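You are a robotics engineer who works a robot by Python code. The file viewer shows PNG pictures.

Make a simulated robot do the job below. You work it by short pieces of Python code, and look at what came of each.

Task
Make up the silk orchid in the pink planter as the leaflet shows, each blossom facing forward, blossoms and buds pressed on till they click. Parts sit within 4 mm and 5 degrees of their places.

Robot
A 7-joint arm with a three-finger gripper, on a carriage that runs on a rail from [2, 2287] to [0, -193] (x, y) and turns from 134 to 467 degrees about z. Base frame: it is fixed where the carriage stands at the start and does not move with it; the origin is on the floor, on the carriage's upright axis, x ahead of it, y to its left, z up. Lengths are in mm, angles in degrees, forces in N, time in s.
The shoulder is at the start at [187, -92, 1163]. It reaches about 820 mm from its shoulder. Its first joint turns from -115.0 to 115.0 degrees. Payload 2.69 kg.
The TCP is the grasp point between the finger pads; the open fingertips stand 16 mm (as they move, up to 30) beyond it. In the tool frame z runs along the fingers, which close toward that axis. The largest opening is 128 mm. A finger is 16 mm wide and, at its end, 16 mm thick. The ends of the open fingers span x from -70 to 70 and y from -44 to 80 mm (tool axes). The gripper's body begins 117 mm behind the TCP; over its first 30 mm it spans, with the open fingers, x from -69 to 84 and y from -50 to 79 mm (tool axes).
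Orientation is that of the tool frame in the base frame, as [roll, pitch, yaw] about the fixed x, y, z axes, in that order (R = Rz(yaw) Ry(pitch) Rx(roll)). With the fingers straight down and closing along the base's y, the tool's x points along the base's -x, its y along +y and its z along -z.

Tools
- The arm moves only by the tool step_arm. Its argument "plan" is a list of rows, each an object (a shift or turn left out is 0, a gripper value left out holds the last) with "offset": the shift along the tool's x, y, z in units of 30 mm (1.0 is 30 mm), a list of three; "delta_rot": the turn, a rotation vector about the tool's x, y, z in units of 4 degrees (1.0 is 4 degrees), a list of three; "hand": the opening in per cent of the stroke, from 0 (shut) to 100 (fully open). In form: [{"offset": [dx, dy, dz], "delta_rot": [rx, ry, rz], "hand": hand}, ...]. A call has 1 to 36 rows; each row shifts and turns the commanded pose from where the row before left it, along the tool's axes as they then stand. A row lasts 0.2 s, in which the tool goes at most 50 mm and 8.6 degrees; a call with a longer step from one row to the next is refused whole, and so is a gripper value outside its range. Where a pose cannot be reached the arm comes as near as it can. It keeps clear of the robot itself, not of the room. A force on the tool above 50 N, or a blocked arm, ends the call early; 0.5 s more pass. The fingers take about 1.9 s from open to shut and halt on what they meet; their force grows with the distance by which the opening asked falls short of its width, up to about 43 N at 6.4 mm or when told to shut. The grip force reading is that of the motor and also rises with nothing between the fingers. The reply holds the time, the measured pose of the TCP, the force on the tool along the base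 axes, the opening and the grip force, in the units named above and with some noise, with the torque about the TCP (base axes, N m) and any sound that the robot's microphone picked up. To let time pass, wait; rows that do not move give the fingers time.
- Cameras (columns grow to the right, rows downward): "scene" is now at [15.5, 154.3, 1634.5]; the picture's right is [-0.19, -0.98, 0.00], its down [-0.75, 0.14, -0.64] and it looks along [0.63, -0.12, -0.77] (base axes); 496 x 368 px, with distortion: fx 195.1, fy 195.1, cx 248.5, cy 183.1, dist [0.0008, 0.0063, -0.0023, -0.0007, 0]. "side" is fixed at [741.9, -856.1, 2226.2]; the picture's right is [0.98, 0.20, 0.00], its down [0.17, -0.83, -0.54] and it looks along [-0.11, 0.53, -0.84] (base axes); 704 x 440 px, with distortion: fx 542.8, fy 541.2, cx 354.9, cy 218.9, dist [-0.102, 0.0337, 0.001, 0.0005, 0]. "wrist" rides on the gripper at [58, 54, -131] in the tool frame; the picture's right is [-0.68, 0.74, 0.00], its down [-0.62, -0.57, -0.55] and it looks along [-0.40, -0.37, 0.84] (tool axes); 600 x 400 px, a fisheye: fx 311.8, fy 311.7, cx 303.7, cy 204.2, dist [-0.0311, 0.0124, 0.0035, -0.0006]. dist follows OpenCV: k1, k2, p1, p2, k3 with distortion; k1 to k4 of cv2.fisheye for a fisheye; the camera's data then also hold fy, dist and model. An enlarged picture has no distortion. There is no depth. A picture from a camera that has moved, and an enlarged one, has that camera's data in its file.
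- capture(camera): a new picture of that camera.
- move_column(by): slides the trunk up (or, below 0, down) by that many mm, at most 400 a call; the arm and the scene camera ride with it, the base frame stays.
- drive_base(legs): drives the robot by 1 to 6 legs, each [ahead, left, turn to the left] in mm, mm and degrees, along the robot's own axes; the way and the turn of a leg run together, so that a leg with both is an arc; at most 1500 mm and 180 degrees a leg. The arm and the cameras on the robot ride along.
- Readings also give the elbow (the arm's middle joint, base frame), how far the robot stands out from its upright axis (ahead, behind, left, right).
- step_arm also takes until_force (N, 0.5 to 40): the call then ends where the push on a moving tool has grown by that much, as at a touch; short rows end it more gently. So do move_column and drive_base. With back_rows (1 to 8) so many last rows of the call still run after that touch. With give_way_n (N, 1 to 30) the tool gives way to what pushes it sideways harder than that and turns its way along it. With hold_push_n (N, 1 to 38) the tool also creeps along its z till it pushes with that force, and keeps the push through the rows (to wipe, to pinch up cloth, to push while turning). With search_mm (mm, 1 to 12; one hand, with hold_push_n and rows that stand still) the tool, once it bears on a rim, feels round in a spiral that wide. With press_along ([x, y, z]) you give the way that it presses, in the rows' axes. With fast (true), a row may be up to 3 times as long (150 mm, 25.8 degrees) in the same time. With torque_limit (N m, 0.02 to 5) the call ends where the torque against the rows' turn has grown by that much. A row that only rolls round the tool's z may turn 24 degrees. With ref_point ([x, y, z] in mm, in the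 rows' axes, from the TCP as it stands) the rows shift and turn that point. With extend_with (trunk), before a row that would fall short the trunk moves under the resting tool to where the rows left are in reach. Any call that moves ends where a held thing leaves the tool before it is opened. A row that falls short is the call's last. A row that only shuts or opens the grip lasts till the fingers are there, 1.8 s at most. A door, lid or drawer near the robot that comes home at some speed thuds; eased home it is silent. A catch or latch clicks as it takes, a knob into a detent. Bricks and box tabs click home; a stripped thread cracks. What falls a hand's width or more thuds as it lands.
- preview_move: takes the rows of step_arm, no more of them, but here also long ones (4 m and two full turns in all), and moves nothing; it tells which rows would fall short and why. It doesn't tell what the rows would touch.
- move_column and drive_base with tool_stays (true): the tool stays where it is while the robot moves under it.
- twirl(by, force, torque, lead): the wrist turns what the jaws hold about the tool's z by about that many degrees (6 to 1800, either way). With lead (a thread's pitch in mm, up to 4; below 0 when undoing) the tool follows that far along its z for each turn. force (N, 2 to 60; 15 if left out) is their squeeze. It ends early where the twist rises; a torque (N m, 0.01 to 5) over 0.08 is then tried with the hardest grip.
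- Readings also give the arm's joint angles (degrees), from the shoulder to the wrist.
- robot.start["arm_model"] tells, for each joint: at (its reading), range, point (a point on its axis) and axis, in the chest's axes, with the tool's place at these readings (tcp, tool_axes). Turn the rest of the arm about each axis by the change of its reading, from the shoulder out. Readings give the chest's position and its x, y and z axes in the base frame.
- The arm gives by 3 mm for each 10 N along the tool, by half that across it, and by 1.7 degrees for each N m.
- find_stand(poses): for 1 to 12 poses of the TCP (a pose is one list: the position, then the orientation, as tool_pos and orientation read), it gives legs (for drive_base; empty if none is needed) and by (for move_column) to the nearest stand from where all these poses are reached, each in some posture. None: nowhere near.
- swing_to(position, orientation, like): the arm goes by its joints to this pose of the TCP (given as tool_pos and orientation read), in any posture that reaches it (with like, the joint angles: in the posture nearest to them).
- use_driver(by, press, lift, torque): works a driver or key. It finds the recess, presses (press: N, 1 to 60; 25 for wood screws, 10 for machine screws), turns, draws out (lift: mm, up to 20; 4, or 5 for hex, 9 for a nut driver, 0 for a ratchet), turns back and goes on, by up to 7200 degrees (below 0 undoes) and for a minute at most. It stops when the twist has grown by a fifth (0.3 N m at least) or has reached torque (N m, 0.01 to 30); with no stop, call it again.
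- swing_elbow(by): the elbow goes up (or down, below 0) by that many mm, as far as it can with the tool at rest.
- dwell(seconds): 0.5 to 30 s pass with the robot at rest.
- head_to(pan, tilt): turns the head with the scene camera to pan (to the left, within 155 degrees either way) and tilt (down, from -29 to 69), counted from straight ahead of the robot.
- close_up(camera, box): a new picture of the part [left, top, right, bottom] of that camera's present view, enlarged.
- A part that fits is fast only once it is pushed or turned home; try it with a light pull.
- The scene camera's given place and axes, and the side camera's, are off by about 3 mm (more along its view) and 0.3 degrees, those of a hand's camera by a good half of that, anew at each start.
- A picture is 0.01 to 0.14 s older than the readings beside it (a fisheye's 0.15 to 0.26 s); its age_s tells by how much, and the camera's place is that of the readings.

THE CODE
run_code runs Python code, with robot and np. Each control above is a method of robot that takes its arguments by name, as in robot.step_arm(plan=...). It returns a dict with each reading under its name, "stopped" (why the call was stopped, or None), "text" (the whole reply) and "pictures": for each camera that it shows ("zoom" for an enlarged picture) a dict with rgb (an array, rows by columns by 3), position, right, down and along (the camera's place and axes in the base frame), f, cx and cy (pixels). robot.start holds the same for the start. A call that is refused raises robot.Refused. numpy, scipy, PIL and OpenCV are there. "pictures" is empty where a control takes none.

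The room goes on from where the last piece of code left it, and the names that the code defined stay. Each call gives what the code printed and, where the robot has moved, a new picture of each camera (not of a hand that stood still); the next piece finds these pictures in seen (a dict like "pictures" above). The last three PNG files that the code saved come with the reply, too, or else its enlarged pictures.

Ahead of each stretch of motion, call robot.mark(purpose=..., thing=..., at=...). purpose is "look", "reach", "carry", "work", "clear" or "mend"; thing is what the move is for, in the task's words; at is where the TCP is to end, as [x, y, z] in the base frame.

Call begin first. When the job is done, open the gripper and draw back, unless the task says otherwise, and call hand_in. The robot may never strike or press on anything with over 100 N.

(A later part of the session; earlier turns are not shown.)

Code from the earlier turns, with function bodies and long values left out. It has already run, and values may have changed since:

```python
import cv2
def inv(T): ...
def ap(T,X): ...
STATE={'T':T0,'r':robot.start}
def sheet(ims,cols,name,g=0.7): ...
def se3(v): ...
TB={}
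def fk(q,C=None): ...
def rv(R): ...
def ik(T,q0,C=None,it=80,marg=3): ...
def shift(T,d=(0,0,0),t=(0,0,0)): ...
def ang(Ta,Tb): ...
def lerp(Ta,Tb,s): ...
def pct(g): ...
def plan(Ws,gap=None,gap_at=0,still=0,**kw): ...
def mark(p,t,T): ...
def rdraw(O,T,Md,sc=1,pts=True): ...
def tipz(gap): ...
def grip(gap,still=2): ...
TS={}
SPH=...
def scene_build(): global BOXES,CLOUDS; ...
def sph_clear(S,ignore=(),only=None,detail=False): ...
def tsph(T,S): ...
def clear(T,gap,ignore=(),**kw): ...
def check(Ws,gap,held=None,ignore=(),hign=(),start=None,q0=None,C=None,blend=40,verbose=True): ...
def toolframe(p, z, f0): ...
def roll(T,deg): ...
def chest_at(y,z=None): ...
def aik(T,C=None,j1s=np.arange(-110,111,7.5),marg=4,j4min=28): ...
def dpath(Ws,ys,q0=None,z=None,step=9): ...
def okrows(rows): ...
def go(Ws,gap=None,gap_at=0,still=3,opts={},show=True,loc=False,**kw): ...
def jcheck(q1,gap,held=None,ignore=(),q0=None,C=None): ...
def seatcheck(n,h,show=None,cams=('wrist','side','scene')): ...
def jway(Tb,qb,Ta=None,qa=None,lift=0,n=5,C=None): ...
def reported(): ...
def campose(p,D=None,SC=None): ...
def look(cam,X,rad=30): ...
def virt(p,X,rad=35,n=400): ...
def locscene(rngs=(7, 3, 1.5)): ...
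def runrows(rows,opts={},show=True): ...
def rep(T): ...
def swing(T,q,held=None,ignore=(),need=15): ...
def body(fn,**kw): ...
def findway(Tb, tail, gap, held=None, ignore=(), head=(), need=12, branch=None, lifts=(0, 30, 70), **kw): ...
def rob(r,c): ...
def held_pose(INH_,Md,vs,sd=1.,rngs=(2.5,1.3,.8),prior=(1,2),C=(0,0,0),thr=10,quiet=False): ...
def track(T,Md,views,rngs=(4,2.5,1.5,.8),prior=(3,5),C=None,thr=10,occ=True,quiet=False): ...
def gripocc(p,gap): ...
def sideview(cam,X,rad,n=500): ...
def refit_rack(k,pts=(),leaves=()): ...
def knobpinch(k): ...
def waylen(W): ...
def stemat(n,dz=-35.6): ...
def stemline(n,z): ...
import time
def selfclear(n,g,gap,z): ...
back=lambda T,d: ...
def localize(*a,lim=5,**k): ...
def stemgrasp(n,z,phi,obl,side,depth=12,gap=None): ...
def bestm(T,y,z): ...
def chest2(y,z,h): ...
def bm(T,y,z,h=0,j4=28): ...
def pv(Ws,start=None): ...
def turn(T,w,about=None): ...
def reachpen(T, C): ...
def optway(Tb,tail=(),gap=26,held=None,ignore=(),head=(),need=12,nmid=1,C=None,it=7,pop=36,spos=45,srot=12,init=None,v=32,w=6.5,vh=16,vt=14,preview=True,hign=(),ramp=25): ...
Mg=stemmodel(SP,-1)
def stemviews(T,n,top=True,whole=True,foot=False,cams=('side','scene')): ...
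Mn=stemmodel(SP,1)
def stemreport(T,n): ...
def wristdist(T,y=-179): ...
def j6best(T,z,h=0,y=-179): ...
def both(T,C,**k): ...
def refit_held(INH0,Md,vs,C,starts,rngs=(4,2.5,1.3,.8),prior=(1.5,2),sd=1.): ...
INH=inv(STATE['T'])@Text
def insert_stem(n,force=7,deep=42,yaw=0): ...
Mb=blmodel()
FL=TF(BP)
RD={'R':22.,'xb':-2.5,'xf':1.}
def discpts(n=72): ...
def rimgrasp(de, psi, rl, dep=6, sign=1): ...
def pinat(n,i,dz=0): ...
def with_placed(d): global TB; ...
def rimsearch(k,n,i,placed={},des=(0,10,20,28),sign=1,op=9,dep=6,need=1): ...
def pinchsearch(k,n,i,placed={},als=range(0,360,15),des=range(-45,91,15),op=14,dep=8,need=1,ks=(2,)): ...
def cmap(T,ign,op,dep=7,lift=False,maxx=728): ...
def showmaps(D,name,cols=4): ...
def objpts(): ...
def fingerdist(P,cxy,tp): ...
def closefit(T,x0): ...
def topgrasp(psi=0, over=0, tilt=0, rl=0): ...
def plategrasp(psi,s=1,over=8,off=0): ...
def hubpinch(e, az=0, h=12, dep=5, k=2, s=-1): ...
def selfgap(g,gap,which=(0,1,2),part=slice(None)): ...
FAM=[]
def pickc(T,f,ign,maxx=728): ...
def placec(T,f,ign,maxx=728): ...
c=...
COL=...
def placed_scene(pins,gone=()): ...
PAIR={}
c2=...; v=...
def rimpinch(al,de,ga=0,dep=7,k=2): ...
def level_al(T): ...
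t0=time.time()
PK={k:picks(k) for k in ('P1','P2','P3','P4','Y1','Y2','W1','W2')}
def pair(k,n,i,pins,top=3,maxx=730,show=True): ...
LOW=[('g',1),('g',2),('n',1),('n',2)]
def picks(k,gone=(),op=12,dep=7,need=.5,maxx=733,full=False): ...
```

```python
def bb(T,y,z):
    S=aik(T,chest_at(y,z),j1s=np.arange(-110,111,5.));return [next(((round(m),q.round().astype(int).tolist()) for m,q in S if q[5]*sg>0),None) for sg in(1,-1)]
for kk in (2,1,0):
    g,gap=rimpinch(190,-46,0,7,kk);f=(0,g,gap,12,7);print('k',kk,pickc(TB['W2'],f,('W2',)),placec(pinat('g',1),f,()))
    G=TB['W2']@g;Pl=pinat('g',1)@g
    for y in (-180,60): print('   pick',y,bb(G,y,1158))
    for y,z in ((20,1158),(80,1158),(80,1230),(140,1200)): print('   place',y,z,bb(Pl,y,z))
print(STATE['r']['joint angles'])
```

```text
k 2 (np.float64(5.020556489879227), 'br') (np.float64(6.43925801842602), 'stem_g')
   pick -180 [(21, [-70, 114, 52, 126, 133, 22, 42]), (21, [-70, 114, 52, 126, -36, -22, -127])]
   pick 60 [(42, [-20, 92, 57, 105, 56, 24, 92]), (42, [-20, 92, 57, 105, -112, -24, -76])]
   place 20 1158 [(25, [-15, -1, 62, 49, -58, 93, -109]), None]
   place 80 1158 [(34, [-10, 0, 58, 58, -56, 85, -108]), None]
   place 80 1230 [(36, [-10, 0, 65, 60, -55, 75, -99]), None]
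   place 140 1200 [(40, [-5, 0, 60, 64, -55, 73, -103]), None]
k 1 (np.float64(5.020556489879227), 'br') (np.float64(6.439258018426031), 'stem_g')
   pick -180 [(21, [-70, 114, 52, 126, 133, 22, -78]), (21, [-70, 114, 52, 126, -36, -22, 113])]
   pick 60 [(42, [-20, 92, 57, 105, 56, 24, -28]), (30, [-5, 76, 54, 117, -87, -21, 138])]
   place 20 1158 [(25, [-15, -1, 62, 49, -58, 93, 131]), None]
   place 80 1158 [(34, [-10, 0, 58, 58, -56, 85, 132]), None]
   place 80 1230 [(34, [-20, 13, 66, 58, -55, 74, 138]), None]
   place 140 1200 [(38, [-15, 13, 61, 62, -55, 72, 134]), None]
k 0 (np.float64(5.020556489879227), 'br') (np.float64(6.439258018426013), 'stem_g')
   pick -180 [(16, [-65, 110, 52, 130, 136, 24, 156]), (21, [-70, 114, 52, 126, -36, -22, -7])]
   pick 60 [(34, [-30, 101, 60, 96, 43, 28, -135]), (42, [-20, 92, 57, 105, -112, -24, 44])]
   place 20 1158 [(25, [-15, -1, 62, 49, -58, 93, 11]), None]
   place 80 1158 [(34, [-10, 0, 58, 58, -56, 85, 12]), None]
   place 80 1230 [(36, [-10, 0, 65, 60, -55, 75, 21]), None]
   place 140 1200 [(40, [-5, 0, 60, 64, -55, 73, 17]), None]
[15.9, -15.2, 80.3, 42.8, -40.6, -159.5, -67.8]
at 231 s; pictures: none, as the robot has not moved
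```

```python
gb,gapb=rimpinch(190,-46,0,7,2);G=TB['W2']@gb;print([clear(back(G,d),68,('W2',),detail=True) for d in(0,10,20,40)])
T0=STATE['T'];TSn_rest=TS['n'].copy();TS['n']=T0@INH;scene_build();o=[]
for yaw in (-4,-8,-12,-16):
    for lat in (-4,0,4):
        T1=turn(T0@se3([0,lat,-38,0,0,0]),[0,0,yaw]);c=[round(float(clear(lerp(T0,T1,s),25)[0]),1) for s in np.linspace(0,1,7)]
        print(yaw,lat,c,okrows(plan([T1],v=10))[1][:60])
```

```text
[{'table': 9.7, 'br': 5.4, 'peg01': 8.7}, {'peg01': 8.9}, {'peg01': 12.4}, {}]
-4 -4 [1.7, 2.2, 3.3, 6.4, 11.3, 17.1, 23.2] every row is in reach
-4 0 [1.7, 1.5, 2.1, 4.9, 9.8, 15.6, 21.8] every row is in reach
-4 4 [1.7, 0.9, 0.8, 3.5, 8.6, 14.6, 20.9] would fall short: row 5 (row 5: joint 6 at its end (1 is at 
-8 -4 [1.7, 2.0, 2.8, 6.3, 11.3, 16.7, 22.5] every row is in reach
-8 0 [1.7, 1.3, 1.6, 4.9, 10.0, 15.5, 21.3] every row is in reach
-8 4 [1.7, 0.6, 0.4, 3.7, 9.0, 14.7, 20.4] every row is in reach
-12 -4 [1.7, 1.7, 2.2, 5.7, 10.6, 16.1, 21.9] every row is in reach
-12 0 [1.7, 1.0, 1.0, 4.4, 9.4, 15.0, 20.8] every row is in reach
-12 4 [1.7, 0.4, -0.1, 3.3, 8.6, 14.2, 20.0] every row is in reach
-16 -4 [1.7, 1.4, 1.7, 5.1, 10.0, 15.6, 21.4] every row is in reach
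-16 0 [1.7, 0.8, 0.5, 3.9, 9.0, 14.6, 20.3] every row is in reach
-16 4 [1.7, 0.1, -0.7, 2.9, 8.2, 13.9, 19.4] every row is in reach
at 231 s; pictures: scene, wrist, side
```

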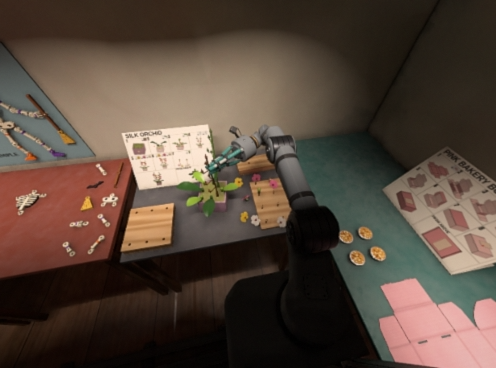

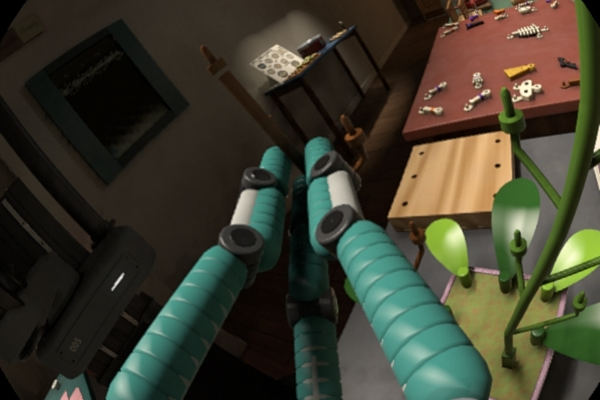

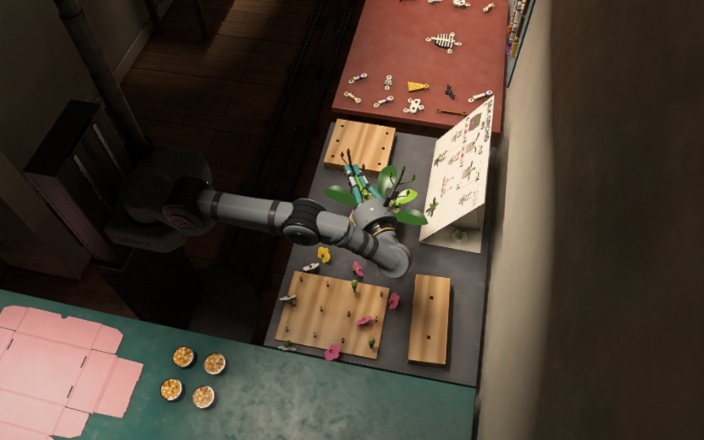

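```python
T1=turn(T0@se3([0,-4,-40,0,0,0]),[0,0,-8]);TS['n']=TSn_rest;scene_build()
W,args=optway(back(G,75),[back(G,42)],68,head=[T1],need=15,it=4,pop=20);print(waylen(W),ang(T1,G))
check(W,[25,25,25,68,68],blend=args['blend'])
```

```text
way 1 len 846 pen 84 ('stem_n', np.float64(32.9)) [[510.0, -167.0, 925.0], [389.0, -243.0, 881.0]]
(422, 209) 163.71386999550714
  leg 0 {'hand': (-2.7, 'stem_n', 0.0)}
  leg 1 {'hand': (29.4, 'stem_n', 1.0)}
  leg 2 {}
  leg 3 {'hand': (26.4, 'W2', 4.0)}
  ik err 0.2 q [ 109. -127.   45.  122. -131.   11.   12.]
at 231 s; pictures: scene, wrist, side, z.png
```

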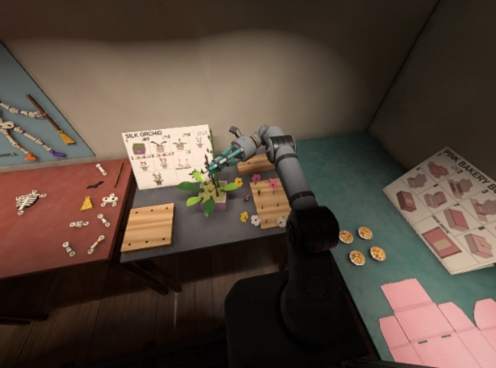

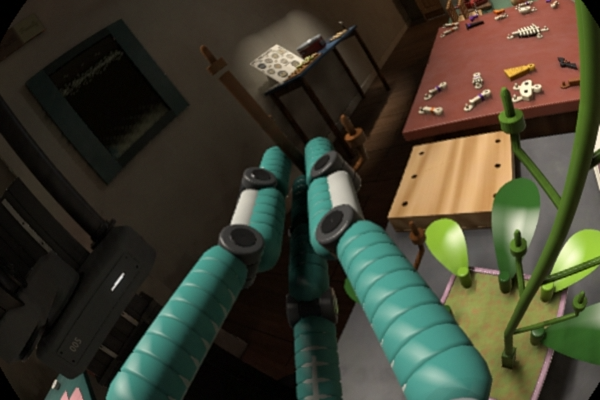

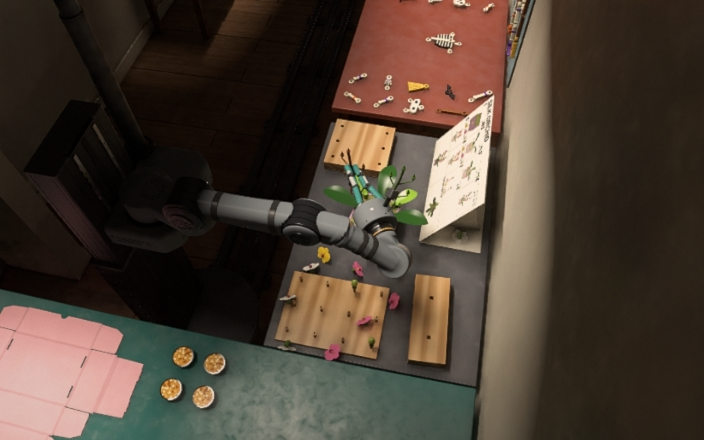

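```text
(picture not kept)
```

```python
q1=ik(T1,np.array(STATE['r']['joint angles']))[0];Pre=back(G,50)
for m,q in aik(Pre)[:14]:
    if q[5]<0: print(round(m),q.round().tolist(),jcheck(q,45,q0=q1), ik(G,q)[0].round().tolist())
```

```text
16 [-72.0, 118.0, 42.0, 131.0, -55.0, -17.0, -112.0] {'hand': (-10.2, 'stem_g', 0.21), 'arm': (198.6, 'U2', 0.08)} [-79.0, 121.0, 53.0, 120.0, -47.0, -18.0, -116.0]
13 [92.0, -115.0, 41.0, 134.0, 41.0, -18.0, -140.0] {'hand': (-7.2, 'stem_g', 0.17), 'arm': (199.2, 'U2', 0.0)} [96.0, -116.0, 52.0, 125.0, 34.0, -20.0, -135.0]
12 [100.0, -120.0, 42.0, 129.0, 47.0, -14.0, -150.0] {'hand': (1.9, 'stem_g', 0.25), 'arm': (199.2, 'U2', 0.0)} [105.0, -123.0, 53.0, 119.0, 39.0, -15.0, -145.0]
12 [-65.0, 113.0, 41.0, 135.0, -46.0, -20.0, -122.0] {'hand': (-8.8, 'stem_g', 0.12), 'arm': (197.0, 'U2', 0.12)} [-71.0, 115.0, 52.0, 126.0, -38.0, -21.0, -126.0]
11 [-80.0, 124.0, 43.0, 126.0, -65.0, -15.0, -100.0] {'hand': (-8.0, 'stem_g', 0.25), 'arm': (199.2, 'U2', 0.0)} [-87.0, 127.0, 54.0, 115.0, -58.0, -15.0, -104.0]
9 [85.0, -109.0, 40.0, 138.0, 36.0, -22.0, -132.0] {'hand': (-10.0, 'stem_g', 0.29), 'arm': (199.2, 'U2', 0.0)} [88.0, -110.0, 52.0, 130.0, 31.0, -25.0, -127.0]
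7 [-58.0, 107.0, 40.0, 140.0, -38.0, -23.0, -130.0] {'hand': (-8.6, 'stem_g', 0.12), 'arm': (194.9, 'U2', 0.17)} [-62.0, 108.0, 51.0, 131.0, -30.0, -25.0, -134.0]
at 231 s; pictures: none, as the robot has not moved
```

```python
for s,p in ((.5,[500,-90,980]),(.6,[480,-110,960]),(.7,[460,-140,930]),(.6,[470,-140,950])):
    Tm=lerp(T1,Pre,s);Tm[:3,3]=p;print(s,p,ap(Tm,[0,0,-280]).round(),clear(Tm,68)[:2],[bb(Tm,y,1158)[1] for y in(-180,-50,70)])
    print('     ',dpath([T1,Tm,Tm,Pre,G],[-180,-180,70,70,70],q1))
```

```text
0.5 [500, -90, 980] [ 355. -307. 1081.] (np.float64(76.04236994262183), 'c') [(29, [-55, 106, 53, 117, -86, -86, -108]), (41, [-30, 94, 56, 104, -96, -95, -97]), (58, [-5, 75, 61, 89, -98, -106, -86])]
      [(16, [-20.0, 92.0, 58.0, 102.0, -116.0, -25.0, -70.0], None)]
0.6 [480, -110, 960] [ 312. -285. 1100.] (np.float64(96.4615347604232), 'c') [(21, [-60, 114, 47, 126, -84, -72, -110]), (31, [-35, 104, 51, 112, -99, -81, -98]), (49, [-10, 85, 56, 98, -104, -91, -87])]
      [(16, [-20.0, 92.0, 58.0, 102.0, -116.0, -25.0, -70.0], None)]
0.7 [460, -140, 930] [ 286. -267. 1108.] (np.float64(85.14497607316227), 'peg00') [(15, [-65, 120, 45, 131, -79, -59, -111]), (27, [-35, 107, 47, 120, -100, -65, -100]), (42, [-15, 93, 53, 101, -108, -76, -85])]
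      [(15, [-20.0, 92.0, 58.0, 102.0, -116.0, -25.0, -70.0], None)]
0.6 [470, -140, 950] [ 302. -315. 1090.] (np.float64(106.97683951651639), 'peg10') [(21, [-55, 114, 50, 124, -89, -73, -110]), (35, [-25, 98, 53, 112, -102, -81, -100]), (53, [-5, 82, 59, 92, -105, -93, -85])]
      [(16, [-20.0, 92.0, 58.0, 102.0, -116.0, -25.0, -70.0], None)]
at 231 s; pictures: none, as the robot has not moved
```

```python
Tm=lerp(T1,Pre,.45);Tm[:3,3]=[525,-110,985];print(dpath([T1,Tm,Tm,Pre,G],[-180,-180,70,70,70],q1))
Wc=[T1,Tm];check(Wc,[25,25,60],blend=12)
mark('clear','brown stem',T1);runrows([{'hand':pct(25)},{'offset':[0,0,0]}])
mark('reach','white blossom',G);go(Wc,gap=68,gap_at=1.35,v=[12,32],w=6.5,blend=12,still=0)
body(robot.drive_base,legs=[[0,250,0]],tool_stays=True)
locscene()
def stemfit(n,wrist=False,show=False,rngs=(8,4,2.5,1.3,.8),prior=(.4,2)):
    vs=[v for v in stemviews(TS[n],n,top=False) if wrist or v['cam']!='wrist'];M=Mg if n=='g' else Mn
    T,Os=track(TS[n],M,vs,prior=prior,C=[0,0,18],quiet=True,rngs=rngs);stemreport(T,n);TS[n]=T
    return [cv2.resize(rdraw(O,T,M),(600,600)) for O in Os]
sheet(stemfit('g')+stemfit('n'),2,'a.png');scene_build()
```

```text
[(16, [-20.0, 92.0, 58.0, 102.0, -116.0, -25.0, -70.0], None)]
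  leg 0 {'hand': (-2.7, 'stem_n', 0.0)}
  leg 1 {'hand': (28.6, 'stem_n', 1.02)}
  ik err 0.1 q [  41.  -25.   53.  141.  -46.  -91. -134.]
t 232.0 pos [563.7, 3.8, 1067.2] F [-0.34, 0.05, 0.33] M [0.0, -0.01, 0.0] gap 25.3 gf 0.1 q [16, -15, 80, 43, -41, -159, -68] 
t 235.8 pos [527.0, -112.6, 984.4] F [-0.7, 0.2, -0.1] M [0.01, 0.02, -0.04] gap 67.8 gf 0.0 q [42, -27, 53, 140, -46, -91, -134] 
   pose [ 525.54 -110.81  984.94] err [ 0.54 -0.81 -0.06] [-0.1  -0.12 -0.08]
t 241.2 pos [526.7, -111.7, 983.6] F [-0.1, 0.2, -0.7] M [-0.04, -0.01, 0.04] gap 67.8 gf 0.1 q [60, -14, 60, 99, -84, -96, -98] 
   chest [0.4, 72.6, 1157.3] base [1.8, 73.6, -0.3] 
   head camera offset [ 0.99 -1.73  1.54  0.05  0.11  0.06] med 0.24 673
g foot-hole [ -0.81  -0.17 -36.09] rot err [-0.09  1.15 -0.66]
n foot-hole [  0.02  -0.18 -36.14] rot err [-0.54 -0.69  0.92]
at 241 s; pictures: scene, wrist, side, z.png, a.png
```

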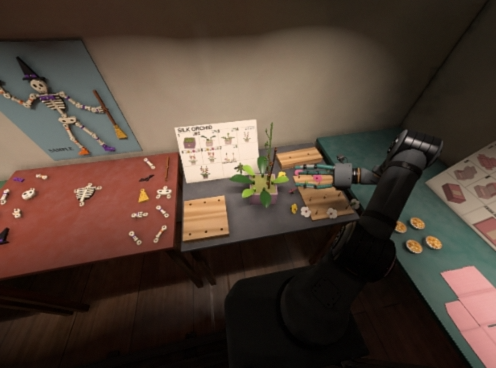

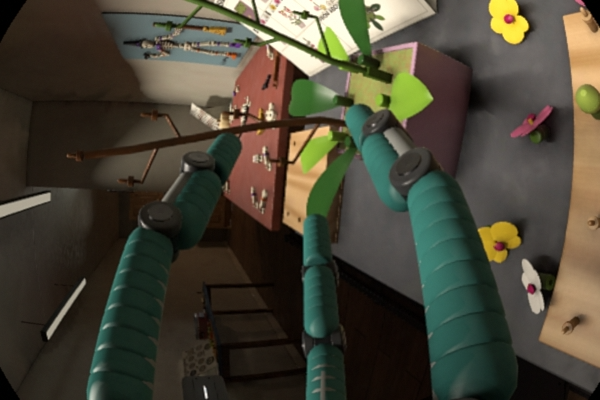

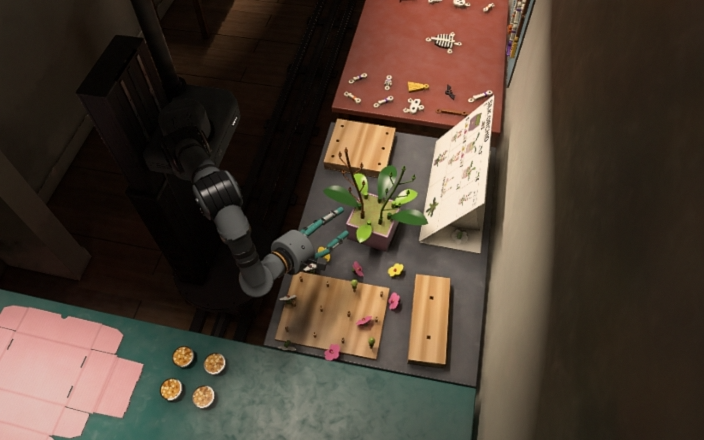

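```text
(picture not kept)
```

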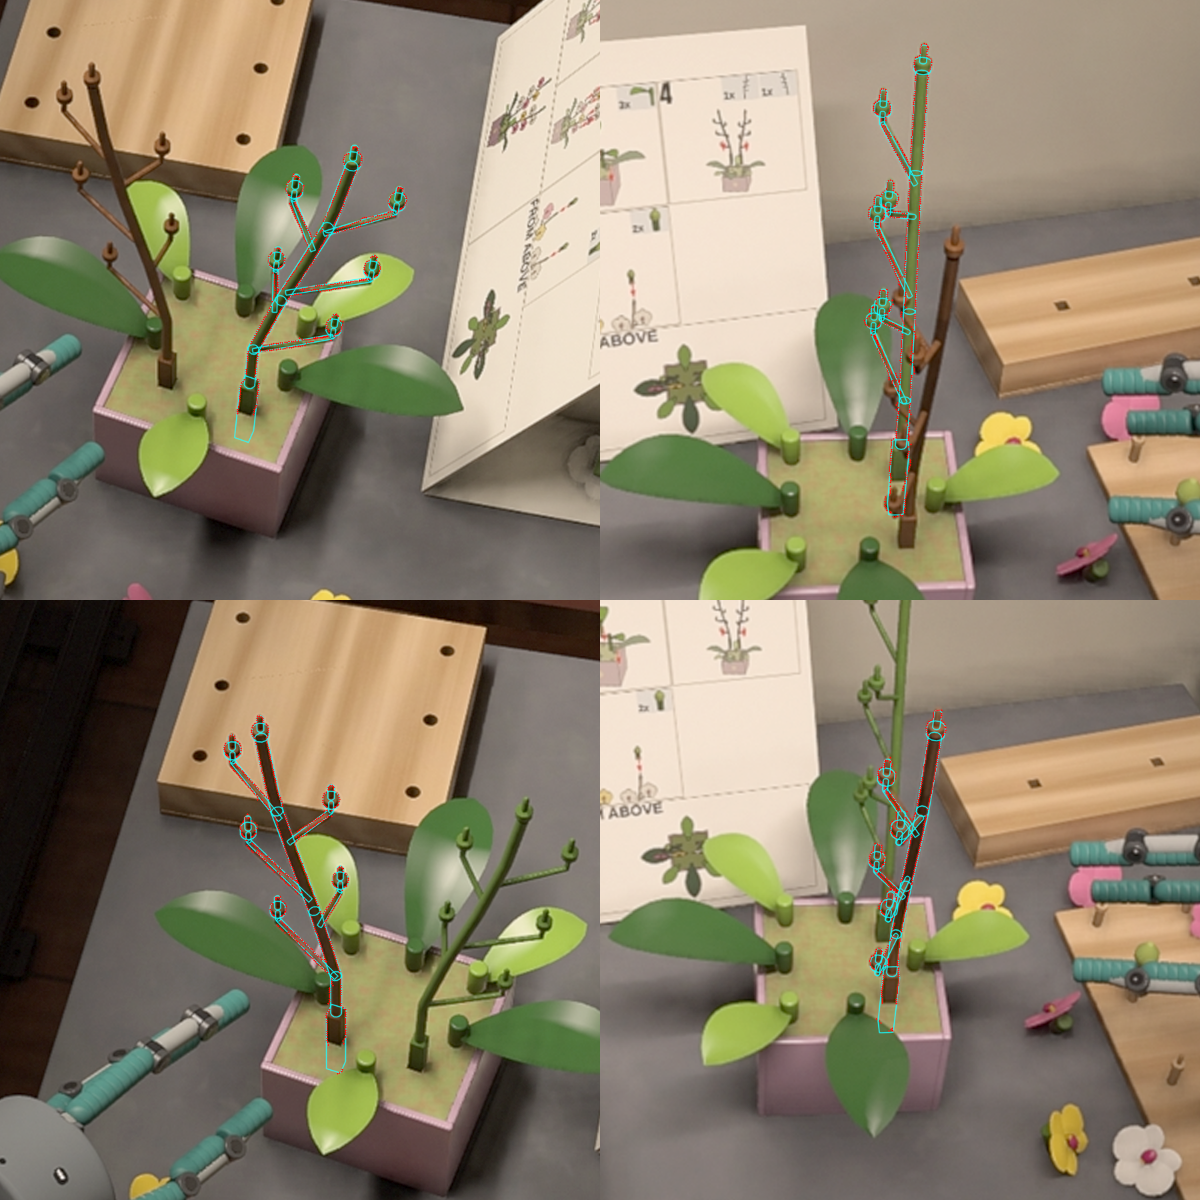

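```python
Tk=STATE['T'].copy();localize()
ims=stemfit('g',True,rngs=(2.5,1.3,.8))+stemfit('n',True,rngs=(2.5,1.3,.8));sheet([ims[0],ims[3]],2,'a.png');scene_build()
STEMV={n:stemviews(TS[n],n,top=False) for n in 'gn'}
W,args=optway(back(G,75),[back(G,42)],68,need=15,it=4,pop=20);print(waylen(W))
check(W+[G],68,ignore=('W2',),blend=args['blend']+[5]);print(okrows(plan(W+[G],v=20)))
```

```text
seen: shift [-1.11  1.34  1.48] [-0.29 -0.09 -0.09] sd [0.52 0.38 0.28] n 203 / 226 br:64 lr:110 lr1:23 lr2:6
g foot-hole [ -1.09   0.04 -35.93] rot err [-0.12  1.12 -0.86]
n foot-hole [ -0.38   0.15 -36.28] rot err [-0.5  -0.7   0.69]
   way 1 len 443 pen 0 ('W2', np.float64(53.1)) [[457.0, -176.0, 933.0], [389.0, -243.0, 881.0]]
(246, 90)
  leg 0 {}
  leg 1 {}
  leg 2 {'hand': (30.0, 'peg01', 2.98)}
  leg 3 {'hand': (5.4, 'br', 4.0)}
  ik err 0.2 q [  63.  -21.   51.  136.  -20.  -30. -138.]
(True, 'every row is in reach')
at 241 s; pictures: scene, wrist, side, a.png, z.png
```

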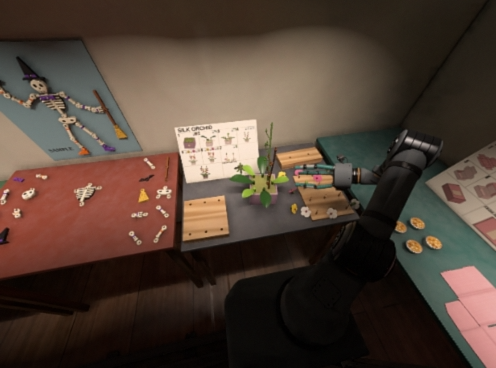

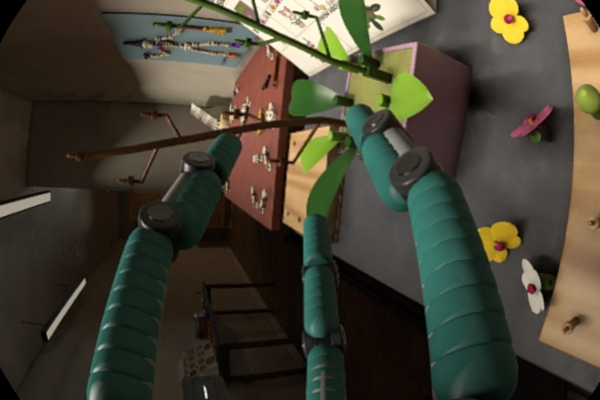

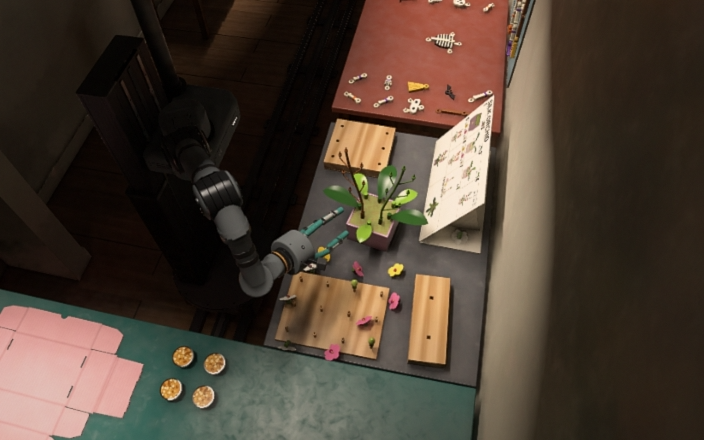

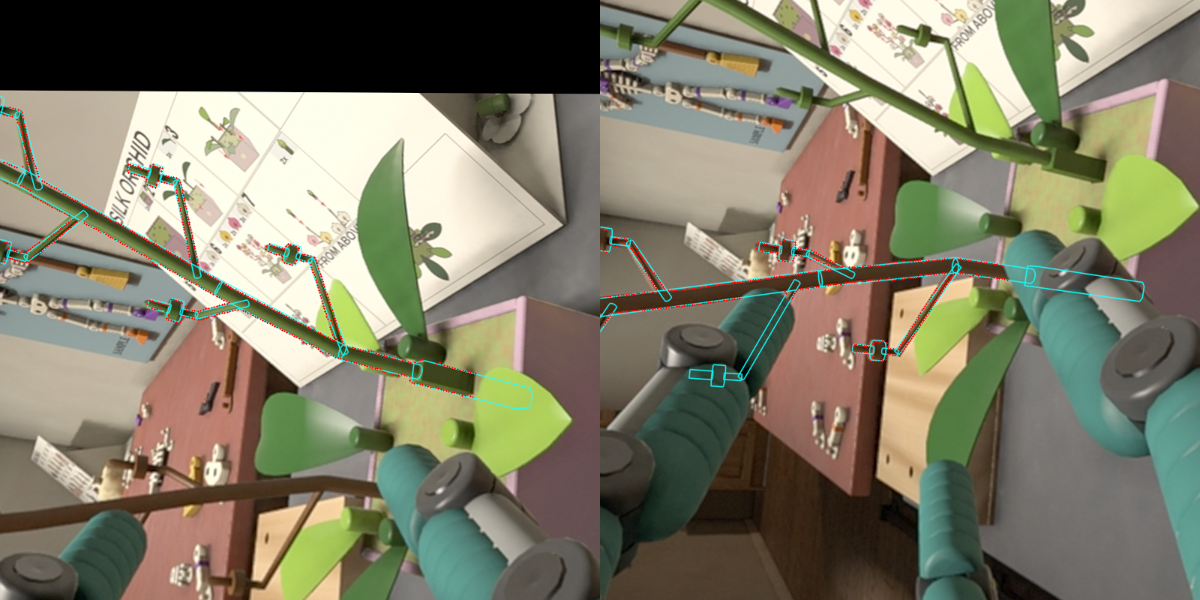

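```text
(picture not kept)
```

```python
go(W,loc=True,**args)
def blviews(T,cams=('wrist','side','scene'),rad=36):
    vs=[sideview(c,ap(T,[6,0,11]),rad,500 if c=='wrist' else 360) for c in cams];return [v for v in vs if v is not None]
def blfit(k,cams=('wrist','side','scene'),rngs=(3,2,1.2,.8),prior=(1.5,3)):
    vs=blviews(TB[k],cams);T,Os=track(TB[k],Mb,vs,prior=prior,C=[6,0,12],quiet=True,rngs=rngs)
    print(k,'moved',(ap(T,[9,0,12])-ap(TB[k],[9,0,12])).round(2),np.degrees(rv(T[:3,:3]@TB[k][:3,:3].T)).round(1));TB[k]=T;scene_build()
    return [cv2.resize(rdraw(O,T,Mb),(500,500)) for O in Os]
sheet(blfit('W2'),3,'a.png');G=TB['W2']@gb;print(np.round(inv(STATE['T'])@G,2),clear(G,68,('W2',),detail=True))
```

```text
t 245.5 pos [402.7, -245.8, 848.3] F [-0.23, -0.19, -0.42] M [0.03, 0.04, -0.01] gap 67.8 gf 0.1 q [55, -6, 42, 142, -31, -27, -135] 
   seen: shift [ 0.27 -0.03 -0.98] [0.1  0.17 0.16] sd [0.22 0.16 0.32] n 354 / 357 br:91 lr:40 lr3:23 sr:180 sr1:20
   pose [ 401.21 -244.3   848.64] err [ 0.86 -0.33 -1.57] [0.15 0.12 0.12]
W2 moved [-0.29 -0.18  0.18] [-0.3  0.1 -0.3]
[[ 1.   -0.    0.01 -0.28]
 [ 0.    1.    0.01  0.15]
 [-0.01 -0.01  1.   40.07]
 [ 0.    0.    0.    1.  ]] {'table': 10.0, 'br': 5.3, 'peg01': 8.3}
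at 246 s; pictures: scene, wrist, side, z.png, a.png
```

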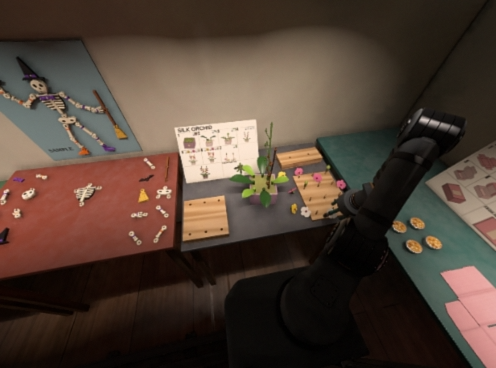

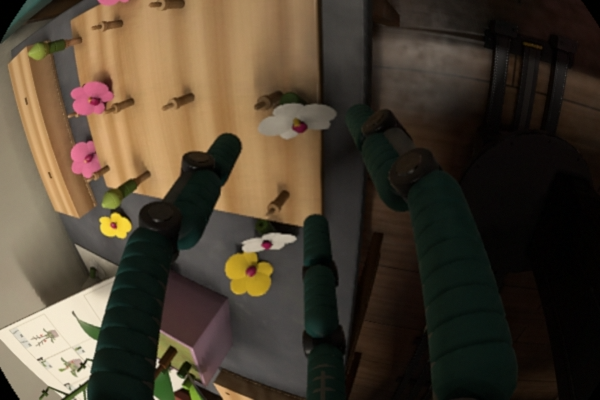

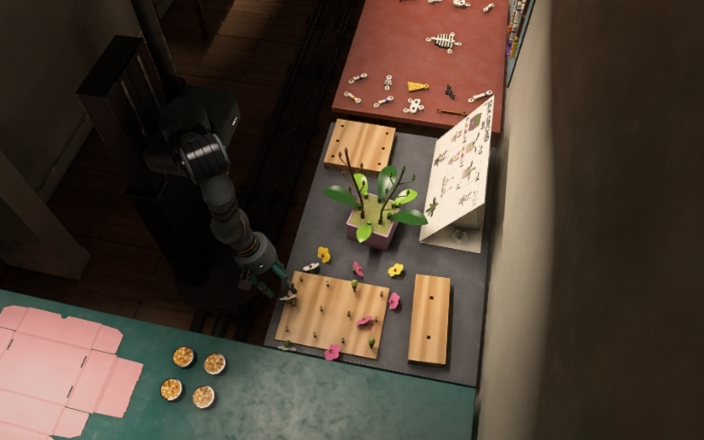

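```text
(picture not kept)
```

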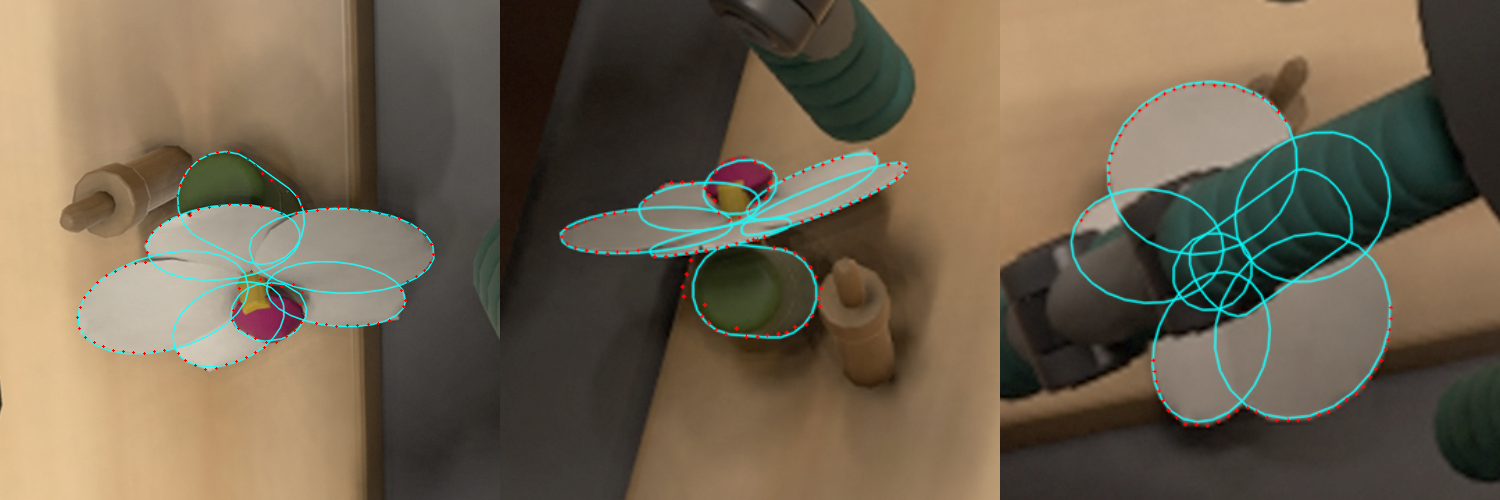

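```python
gb,gapb=rimpinch(190,-46,0,9,2);G=TB['W2']@gb;print(clear(G,68,('W2',),detail=True),clear(G,52,('W2',),detail=True))
go([back(G,15),G],v=12,still=1,opts={'until_force':4},blend=8)
mark('carry','white blossom',pinat('g',1)@gb)
grip(38,3)
INH=inv(STATE['T'])@TB['W2'];I0=INH.copy()
vs=blviews(STATE['T']@INH)
INH,ims=held_pose(INH,Mb,vs,C=[9,0,12],rngs=(4,2.5,1.3,.8),prior=(2,6),sd=.7)
sheet([cv2.resize(i,(500,500)) for i in ims],3,'a.png');print(ap(INH,FL[:3,3]),ap(I0,FL[:3,3]))
```

```text
{'table': 8.1, 'br': 3.3, 'peg01': 8.3} {'table': 9.1, 'br': 3.1, 'peg01': 5.7}
t 247.6 pos [416.3, -246.8, 807.6] F [-0.4, 0.3, -0.2] M [-0.01, 0.0, -0.01] gap 67.8 gf 0.0 q [52, -5, 52, 137, -22, -32, -141] 
   pose [ 415.65 -245.84  808.76] err [ 0.49 -0.39 -0.21] [ 0.04 -0.05 -0.06]
t 249.2 pos [416.2, -246.8, 807.8] F [-0.23, -0.19, -0.01] M [-0.01, 0.02, 0.02] gap 58.8 gf 42.7 q [52, -5, 52, 137, -22, -32, -141] 
   held: in hand [ 0.29 -1.28 -0.71 -0.41  0.   -0.34] hand [-0.3   0.68 -0.46  0.02 -0.03 -0.  ] sd [0.08 0.16 0.51 0.42 0.18 0.19 0.26 0.24 0.49] med 0.6 226
[13.54  7.16 20.33] [13.62  8.5  19.69]
at 249 s; pictures: scene, wrist, side, z.png, a.png
```

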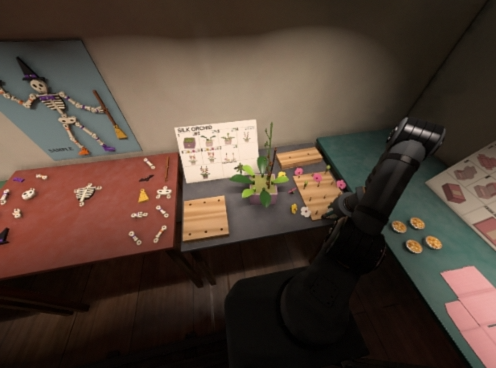

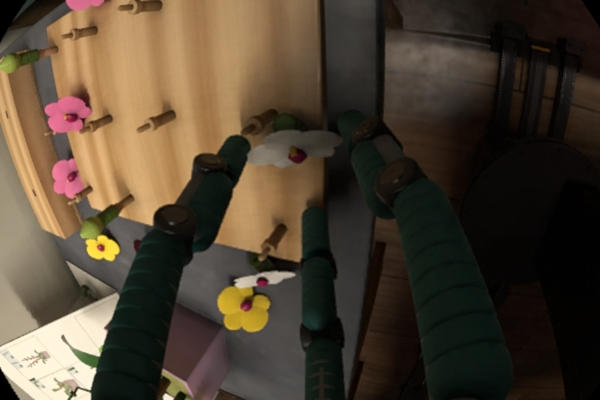

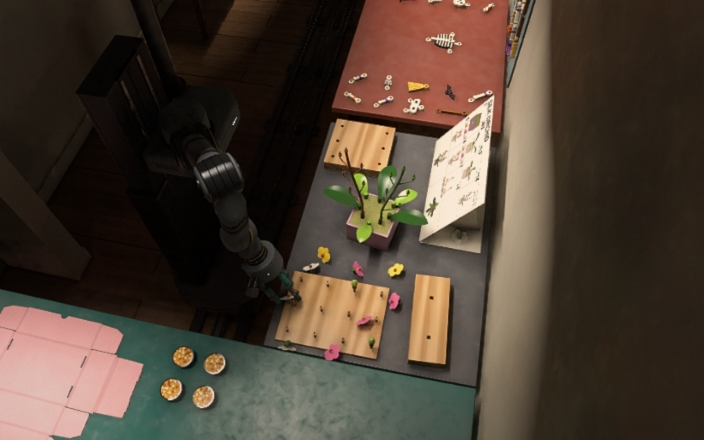

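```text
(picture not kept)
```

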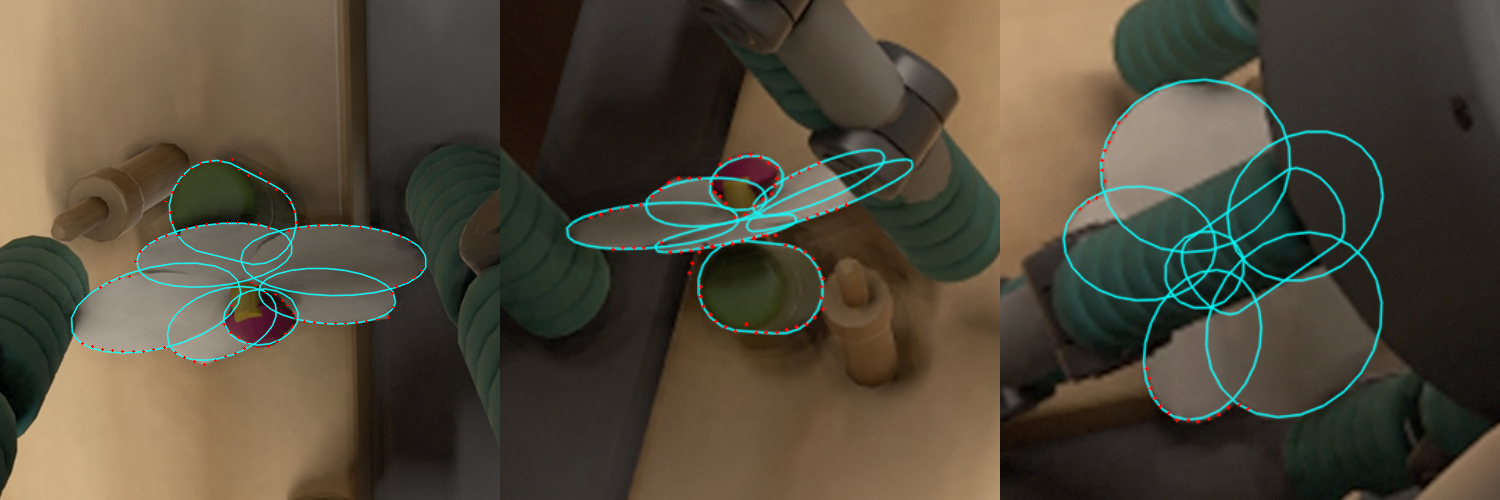

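```python
RD['R']=24.6;OBJ,NH=objpts()
held=tsph(INH,SPH['bl']);Pl=pinat('g',1)@inv(INH);Ph=pinat('g',1,10.7+5)@inv(INH);q0=np.array(STATE['r']['joint angles'])
print(clear(Pl,66,detail=True),clear(Ph,59,detail=True),sph_clear(tsph(Ph,held),detail=True),bb(Pl,73,1158))
L1=shift(back(STATE['T'],35),[0,0,25]);qL=ik(L1,q0)[0];print(qL.round(),ang(L1,Ph));o=[]
for p in ([690,130,1040],[640,170,1050],[560,190,1050],[500,170,1040],[450,140,1030],[430,60,1020]):
    for s in (1,.8):
        Tm=lerp(L1,Ph,s);Tm[:3,3]=p
        for m,q in [r for r in aik(Tm) if r[1][5]>0 and r[0]>20][:8:2]:
            c=jcheck(q,59,held,('W2',),q0=qL);o.append((min(v[0] for v in c.values()),p,s,round(m),q.round().tolist(),c))
for r in sorted(o,key=lambda r:(-min(r[0],30),-r[1][0]))[:12]: print(r)
```

```text
{'stem_g': 4.1} {'stem_g': 4.1} {'stem_g': 5.2} [(36, [-10, -1, 57, 60, -56, 84, -107]), None]
[  55.   -7.   38.  143.  -35.  -24. -131.] 37.65870555519203
(7.3, [430, 60, 1020], 0.8, 27, [40.0, -84.0, 18.0, 120.0, -45.0, 69.0, -69.0], {'hand': (7.3, 'stem_n', 0.79), 'arm': (58.0, 'stem_n', 0.62), 'held': (34.2, 'peg01', 0.04)})
(4.2, [430, 60, 1020], 0.8, 37, [55.0, -98.0, 24.0, 109.0, -46.0, 74.0, -73.0], {'hand': (4.2, 'stem_n', 0.79), 'arm': (52.3, 'stem_n', 0.67), 'held': (32.7, 'peg01', 0.04)})
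(-0.7, [430, 60, 1020], 1, 29, [32.0, -75.0, 21.0, 118.0, -46.0, 75.0, -69.0], {'hand': (-0.7, 'stem_n', 0.75), 'arm': (41.2, 'stem_n', 0.62), 'held': (31.1, 'peg00', 0.21)})
(-4.3, [430, 60, 1020], 1, 34, [40.0, -84.0, 24.0, 113.0, -46.0, 78.0, -70.0], {'hand': (-4.3, 'stem_n', 0.79), 'arm': (37.9, 'stem_n', 0.62), 'held': (30.7, 'peg00', 0.21)})
(-7.6, [430, 60, 1020], 1, 40, [48.0, -91.0, 27.0, 107.0, -47.0, 82.0, -72.0], {'hand': (-7.6, 'stem_n', 0.79), 'arm': (34.6, 'stem_n', 0.67), 'held': (31.6, 'peg00', 0.25)})
(-8.6, [640, 170, 1050], 0.8, 50, [-20.0, -2.0, 39.0, 74.0, -52.0, 87.0, -105.0], {'hand': (-8.6, 'stem_g', 0.75), 'arm': (36.9, 'stem_n', 0.58), 'held': (-6.3, 'stem_g', 0.79)})
(-9.1, [640, 170, 1050], 0.8, 46, [-5.0, -23.0, 41.0, 70.0, -53.0, 92.0, -103.0], {'hand': (-9.1, 'stem_g', 0.75), 'arm': (39.6, 'stem_n', 0.58), 'held': (-4.7, 'stem_g', 0.79)})
(-9.4, [640, 170, 1050], 0.8, 49, [-12.0, -13.0, 39.0, 73.0, -52.0, 89.0, -103.0], {'hand': (-9.4, 'stem_g', 0.75), 'arm': (37.7, 'stem_n', 0.58), 'held': (-6.3, 'stem_g', 0.79)})
(-9.6, [430, 60, 1020], 0.8, 30, [-80.0, 88.0, 20.0, 117.0, -51.0, 47.0, -102.0], {'hand': (-9.6, 'stem_n', 0.75), 'arm': (40.5, 'stem_n', 0.58), 'held': (31.2, 'peg01', 0.04)})
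(-10.4, [430, 60, 1020], 0.8, 24, [-88.0, 96.0, 23.0, 111.0, -50.0, 49.0, -105.0], {'hand': (-10.4, 'stem_n', 0.71), 'arm': (33.1, 'stem_n', 0.58), 'held': (30.3, 'peg01', 0.04)})
(-10.5, [640, 170, 1050], 0.8, 42, [2.0, -33.0, 43.0, 66.0, -54.0, 96.0, -103.0], {'hand': (-10.5, 'stem_g', 0.71), 'arm': (42.8, 'stem_n', 0.58), 'held': (-3.7, 'stem_g', 0.83)})
(-10.5, [430, 60, 1020], 1, 30, [62.0, -105.0, 34.0, 94.0, -49.0, 88.0, -78.0], {'hand': (-10.5, 'stem_n', 0.83), 'arm': (28.0, 'stem_n', 0.67), 'held': (28.8, 'peg01', 0.12)})
at 249 s; pictures: none, as the robot has not moved
```

```python
def swingsearch(As,Bs,Tend,gap,held,ignore,sign,need=25,mmin=18,nq=3,show=6):
    q0=np.array(STATE['r']['joint angles']);o=[];QB=[]
    for B_ in Bs:
        S=[r for r in aik(B_) if r[1][5]*sign>0 and r[0]>mmin];QB.append([S[i][1] for i in np.unique(np.linspace(0,len(S)-1,nq).astype(int))] if S else [])
    for A_ in As:
        qa=q0
        for s in np.linspace(0,1,5)[1:]: qa,e=ik(lerp(STATE['T'],A_,s),qa)
        if e>1: continue
        for B_,Q in zip(Bs,QB):
            for q in Q:
                Ts=[fk(qa+(q-qa)*s)[0] for s in np.linspace(0,1,13)];P=np.array([T[:3,3] for T in Ts]);L=np.linalg.norm(np.diff(P,axis=0),axis=1).sum()+np.linalg.norm(A_[:3,3]-STATE['T'][:3,3])+np.linalg.norm(B_[:3,3]-Tend[:3,3])+2*ang(B_,Tend)+.5*np.abs(q-qa).max()
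                o.append((L,A_,B_,qa,q,Ts))
    o.sort(key=lambda r:r[0]);good=[]
    for L,A_,B_,qa,q,Ts in o:
        if any(clear(T,gap,ignore)[0]<need for T in Ts[::-2]): continue
        c=jcheck(q,gap,held,ignore,q0=qa)
        if min(v[0] for v in c.values())>=need:
            good.append((A_,B_,q));print(round(L),A_[:3,3].round(),B_[:3,3].round(),q.round().astype(int).tolist(),c)
            if len(good)>=show: break
    return good
def at(T,p): N=T.copy();N[:3,3]=p;return N
As=[at(L1,p) for p in([410,-246,875],[430,-240,950],[450,-230,1020],[480,-200,1080])]
Bs=[at(lerp(L1,Ph,s),p) for s in(1,.7) for p in([690,120,1100],[660,130,1150],[620,130,1200],[600,80,1240],[560,160,1130],[520,130,1180])]
good=swingsearch(As,Bs,Ph,59,held,('W2',),1)
```

```text
1088 [ 410. -246.  875.] [ 600.   80. 1240.] [-12, -1, 21, 57, -66, 122, -146] {'hand': (46.3, 'peg00', 0.04), 'arm': (133.2, 'stem_n', 0.5), 'held': (37.9, 'peg01', 0.0)}
1092 [ 410. -246.  875.] [ 600.   80. 1240.] [-28, 20, 23, 54, -64, 120, -151] {'hand': (46.1, 'peg00', 0.04), 'arm': (134.9, 'stem_n', 0.5), 'held': (37.9, 'peg01', 0.0)}
1100 [ 410. -246.  875.] [ 600.   80. 1240.] [2, -23, 23, 53, -70, 128, -145] {'hand': (46.4, 'peg00', 0.04), 'arm': (133.2, 'stem_n', 0.5), 'held': (37.6, 'peg01', 0.04)}
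1277 [ 430. -240.  950.] [ 600.   80. 1240.] [-12, -1, 21, 57, -66, 122, -146] {'hand': (69.9, 'stem_g', 0.92), 'arm': (167.9, 'stem_n', 0.46), 'held': (82.6, 'stem_n', 0.96)}
1278 [ 430. -240.  950.] [ 600.   80. 1240.] [-28, 20, 23, 54, -64, 120, -151] {'hand': (70.6, 'stem_n', 0.96), 'arm': (168.7, 'stem_n', 0.46), 'held': (81.3, 'stem_n', 0.96)}
1298 [ 430. -240.  950.] [ 600.   80. 1240.] [2, -23, 23, 53, -70, 128, -145] {'hand': (68.3, 'stem_g', 0.92), 'arm': (168.8, 'stem_n', 0.46), 'held': (84.3, 'stem_n', 1.0)}
at 249 s; pictures: none, as the robot has not moved
```

```python
Bs=[at(lerp(L1,Ph,s),[x,y,z]) for s in(1,.8) for x in(600,650) for y in(70,110) for z in(1180,1210)]
good=swingsearch([at(L1,[408,-246,875]),at(L1,[405,-240,900])],Bs,Ph,59,held,('W2',),1,need=28,show=4)
go([back(STATE['T'],20),good[0][0]],v=[12,20],blend=12)
I0=INH.copy();vs=blviews(STATE['T']@INH)
INH,ims=held_pose(INH,Mb,vs,C=[9,0,12],rngs=(4,2.5,1.3,.8),prior=(2,6),sd=1.)
sheet([cv2.resize(i,(500,500)) for i in ims],3,'a.png')
```

```text
1002 [ 408. -246.  875.] [ 600.   70. 1210.] [-20, 10, 22, 65, -62, 112, -139] {'hand': (39.5, 'stem_n', 0.96), 'arm': (119.4, 'stem_n', 0.54), 'held': (37.6, 'peg01', 0.04)}
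1009 [ 408. -246.  875.] [ 600.   70. 1210.] [-12, -3, 28, 57, -74, 126, -139] {'hand': (41.2, 'stem_n', 0.96), 'arm': (115.9, 'stem_n', 0.54), 'held': (36.2, 'peg01', 0.04)}
1011 [ 408. -246.  875.] [ 600.   70. 1210.] [2, -22, 23, 62, -66, 120, -135] {'hand': (40.7, 'stem_n', 0.96), 'arm': (119.2, 'stem_n', 0.54), 'held': (37.3, 'peg01', 0.04)}
1012 [ 408. -246.  875.] [ 600.   70. 1210.] [-28, 18, 29, 54, -73, 123, -143] {'hand': (41.0, 'stem_n', 0.96), 'arm': (117.3, 'stem_n', 0.54), 'held': (36.2, 'peg01', 0.04)}
t 251.1 pos [409.5, -246.0, 874.1] F [0.02, 0.28, -0.13] M [0.02, -0.03, 0.01] gap 58.8 gf 42.1 q [55, -8, 36, 142, -41, -21, -126] 
   pose [ 408.16 -246.03  874.86] err [ 0.16 -0.03 -0.14] [-0.   -0.03 -0.01]
   held: in hand [-0.11 -0.19 -0.39 -0.11  0.04 -0.03] hand [-0.08  0.42 -0.73  0.01 -0.02 -0.04] sd [0.09 0.17 0.54 0.42 0.18 0.19 0.27 0.24 0.56] med 0.57 225
at 251 s; pictures: scene, wrist, side, z.png, a.png
```

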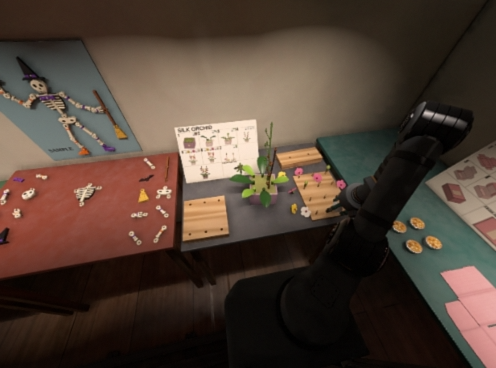

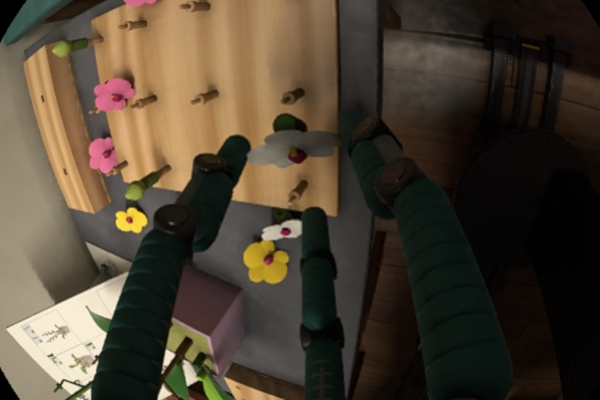

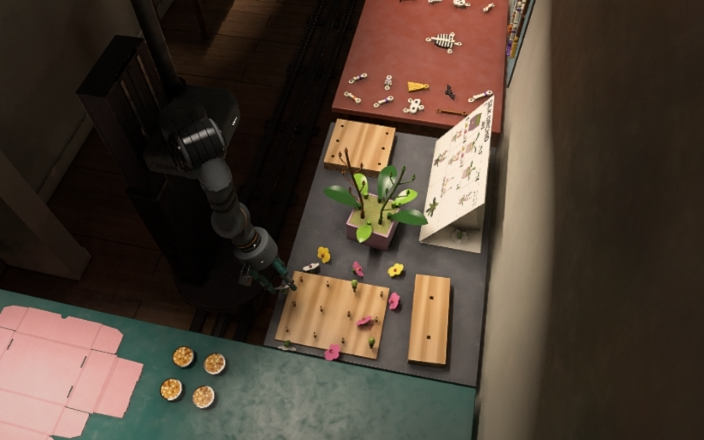

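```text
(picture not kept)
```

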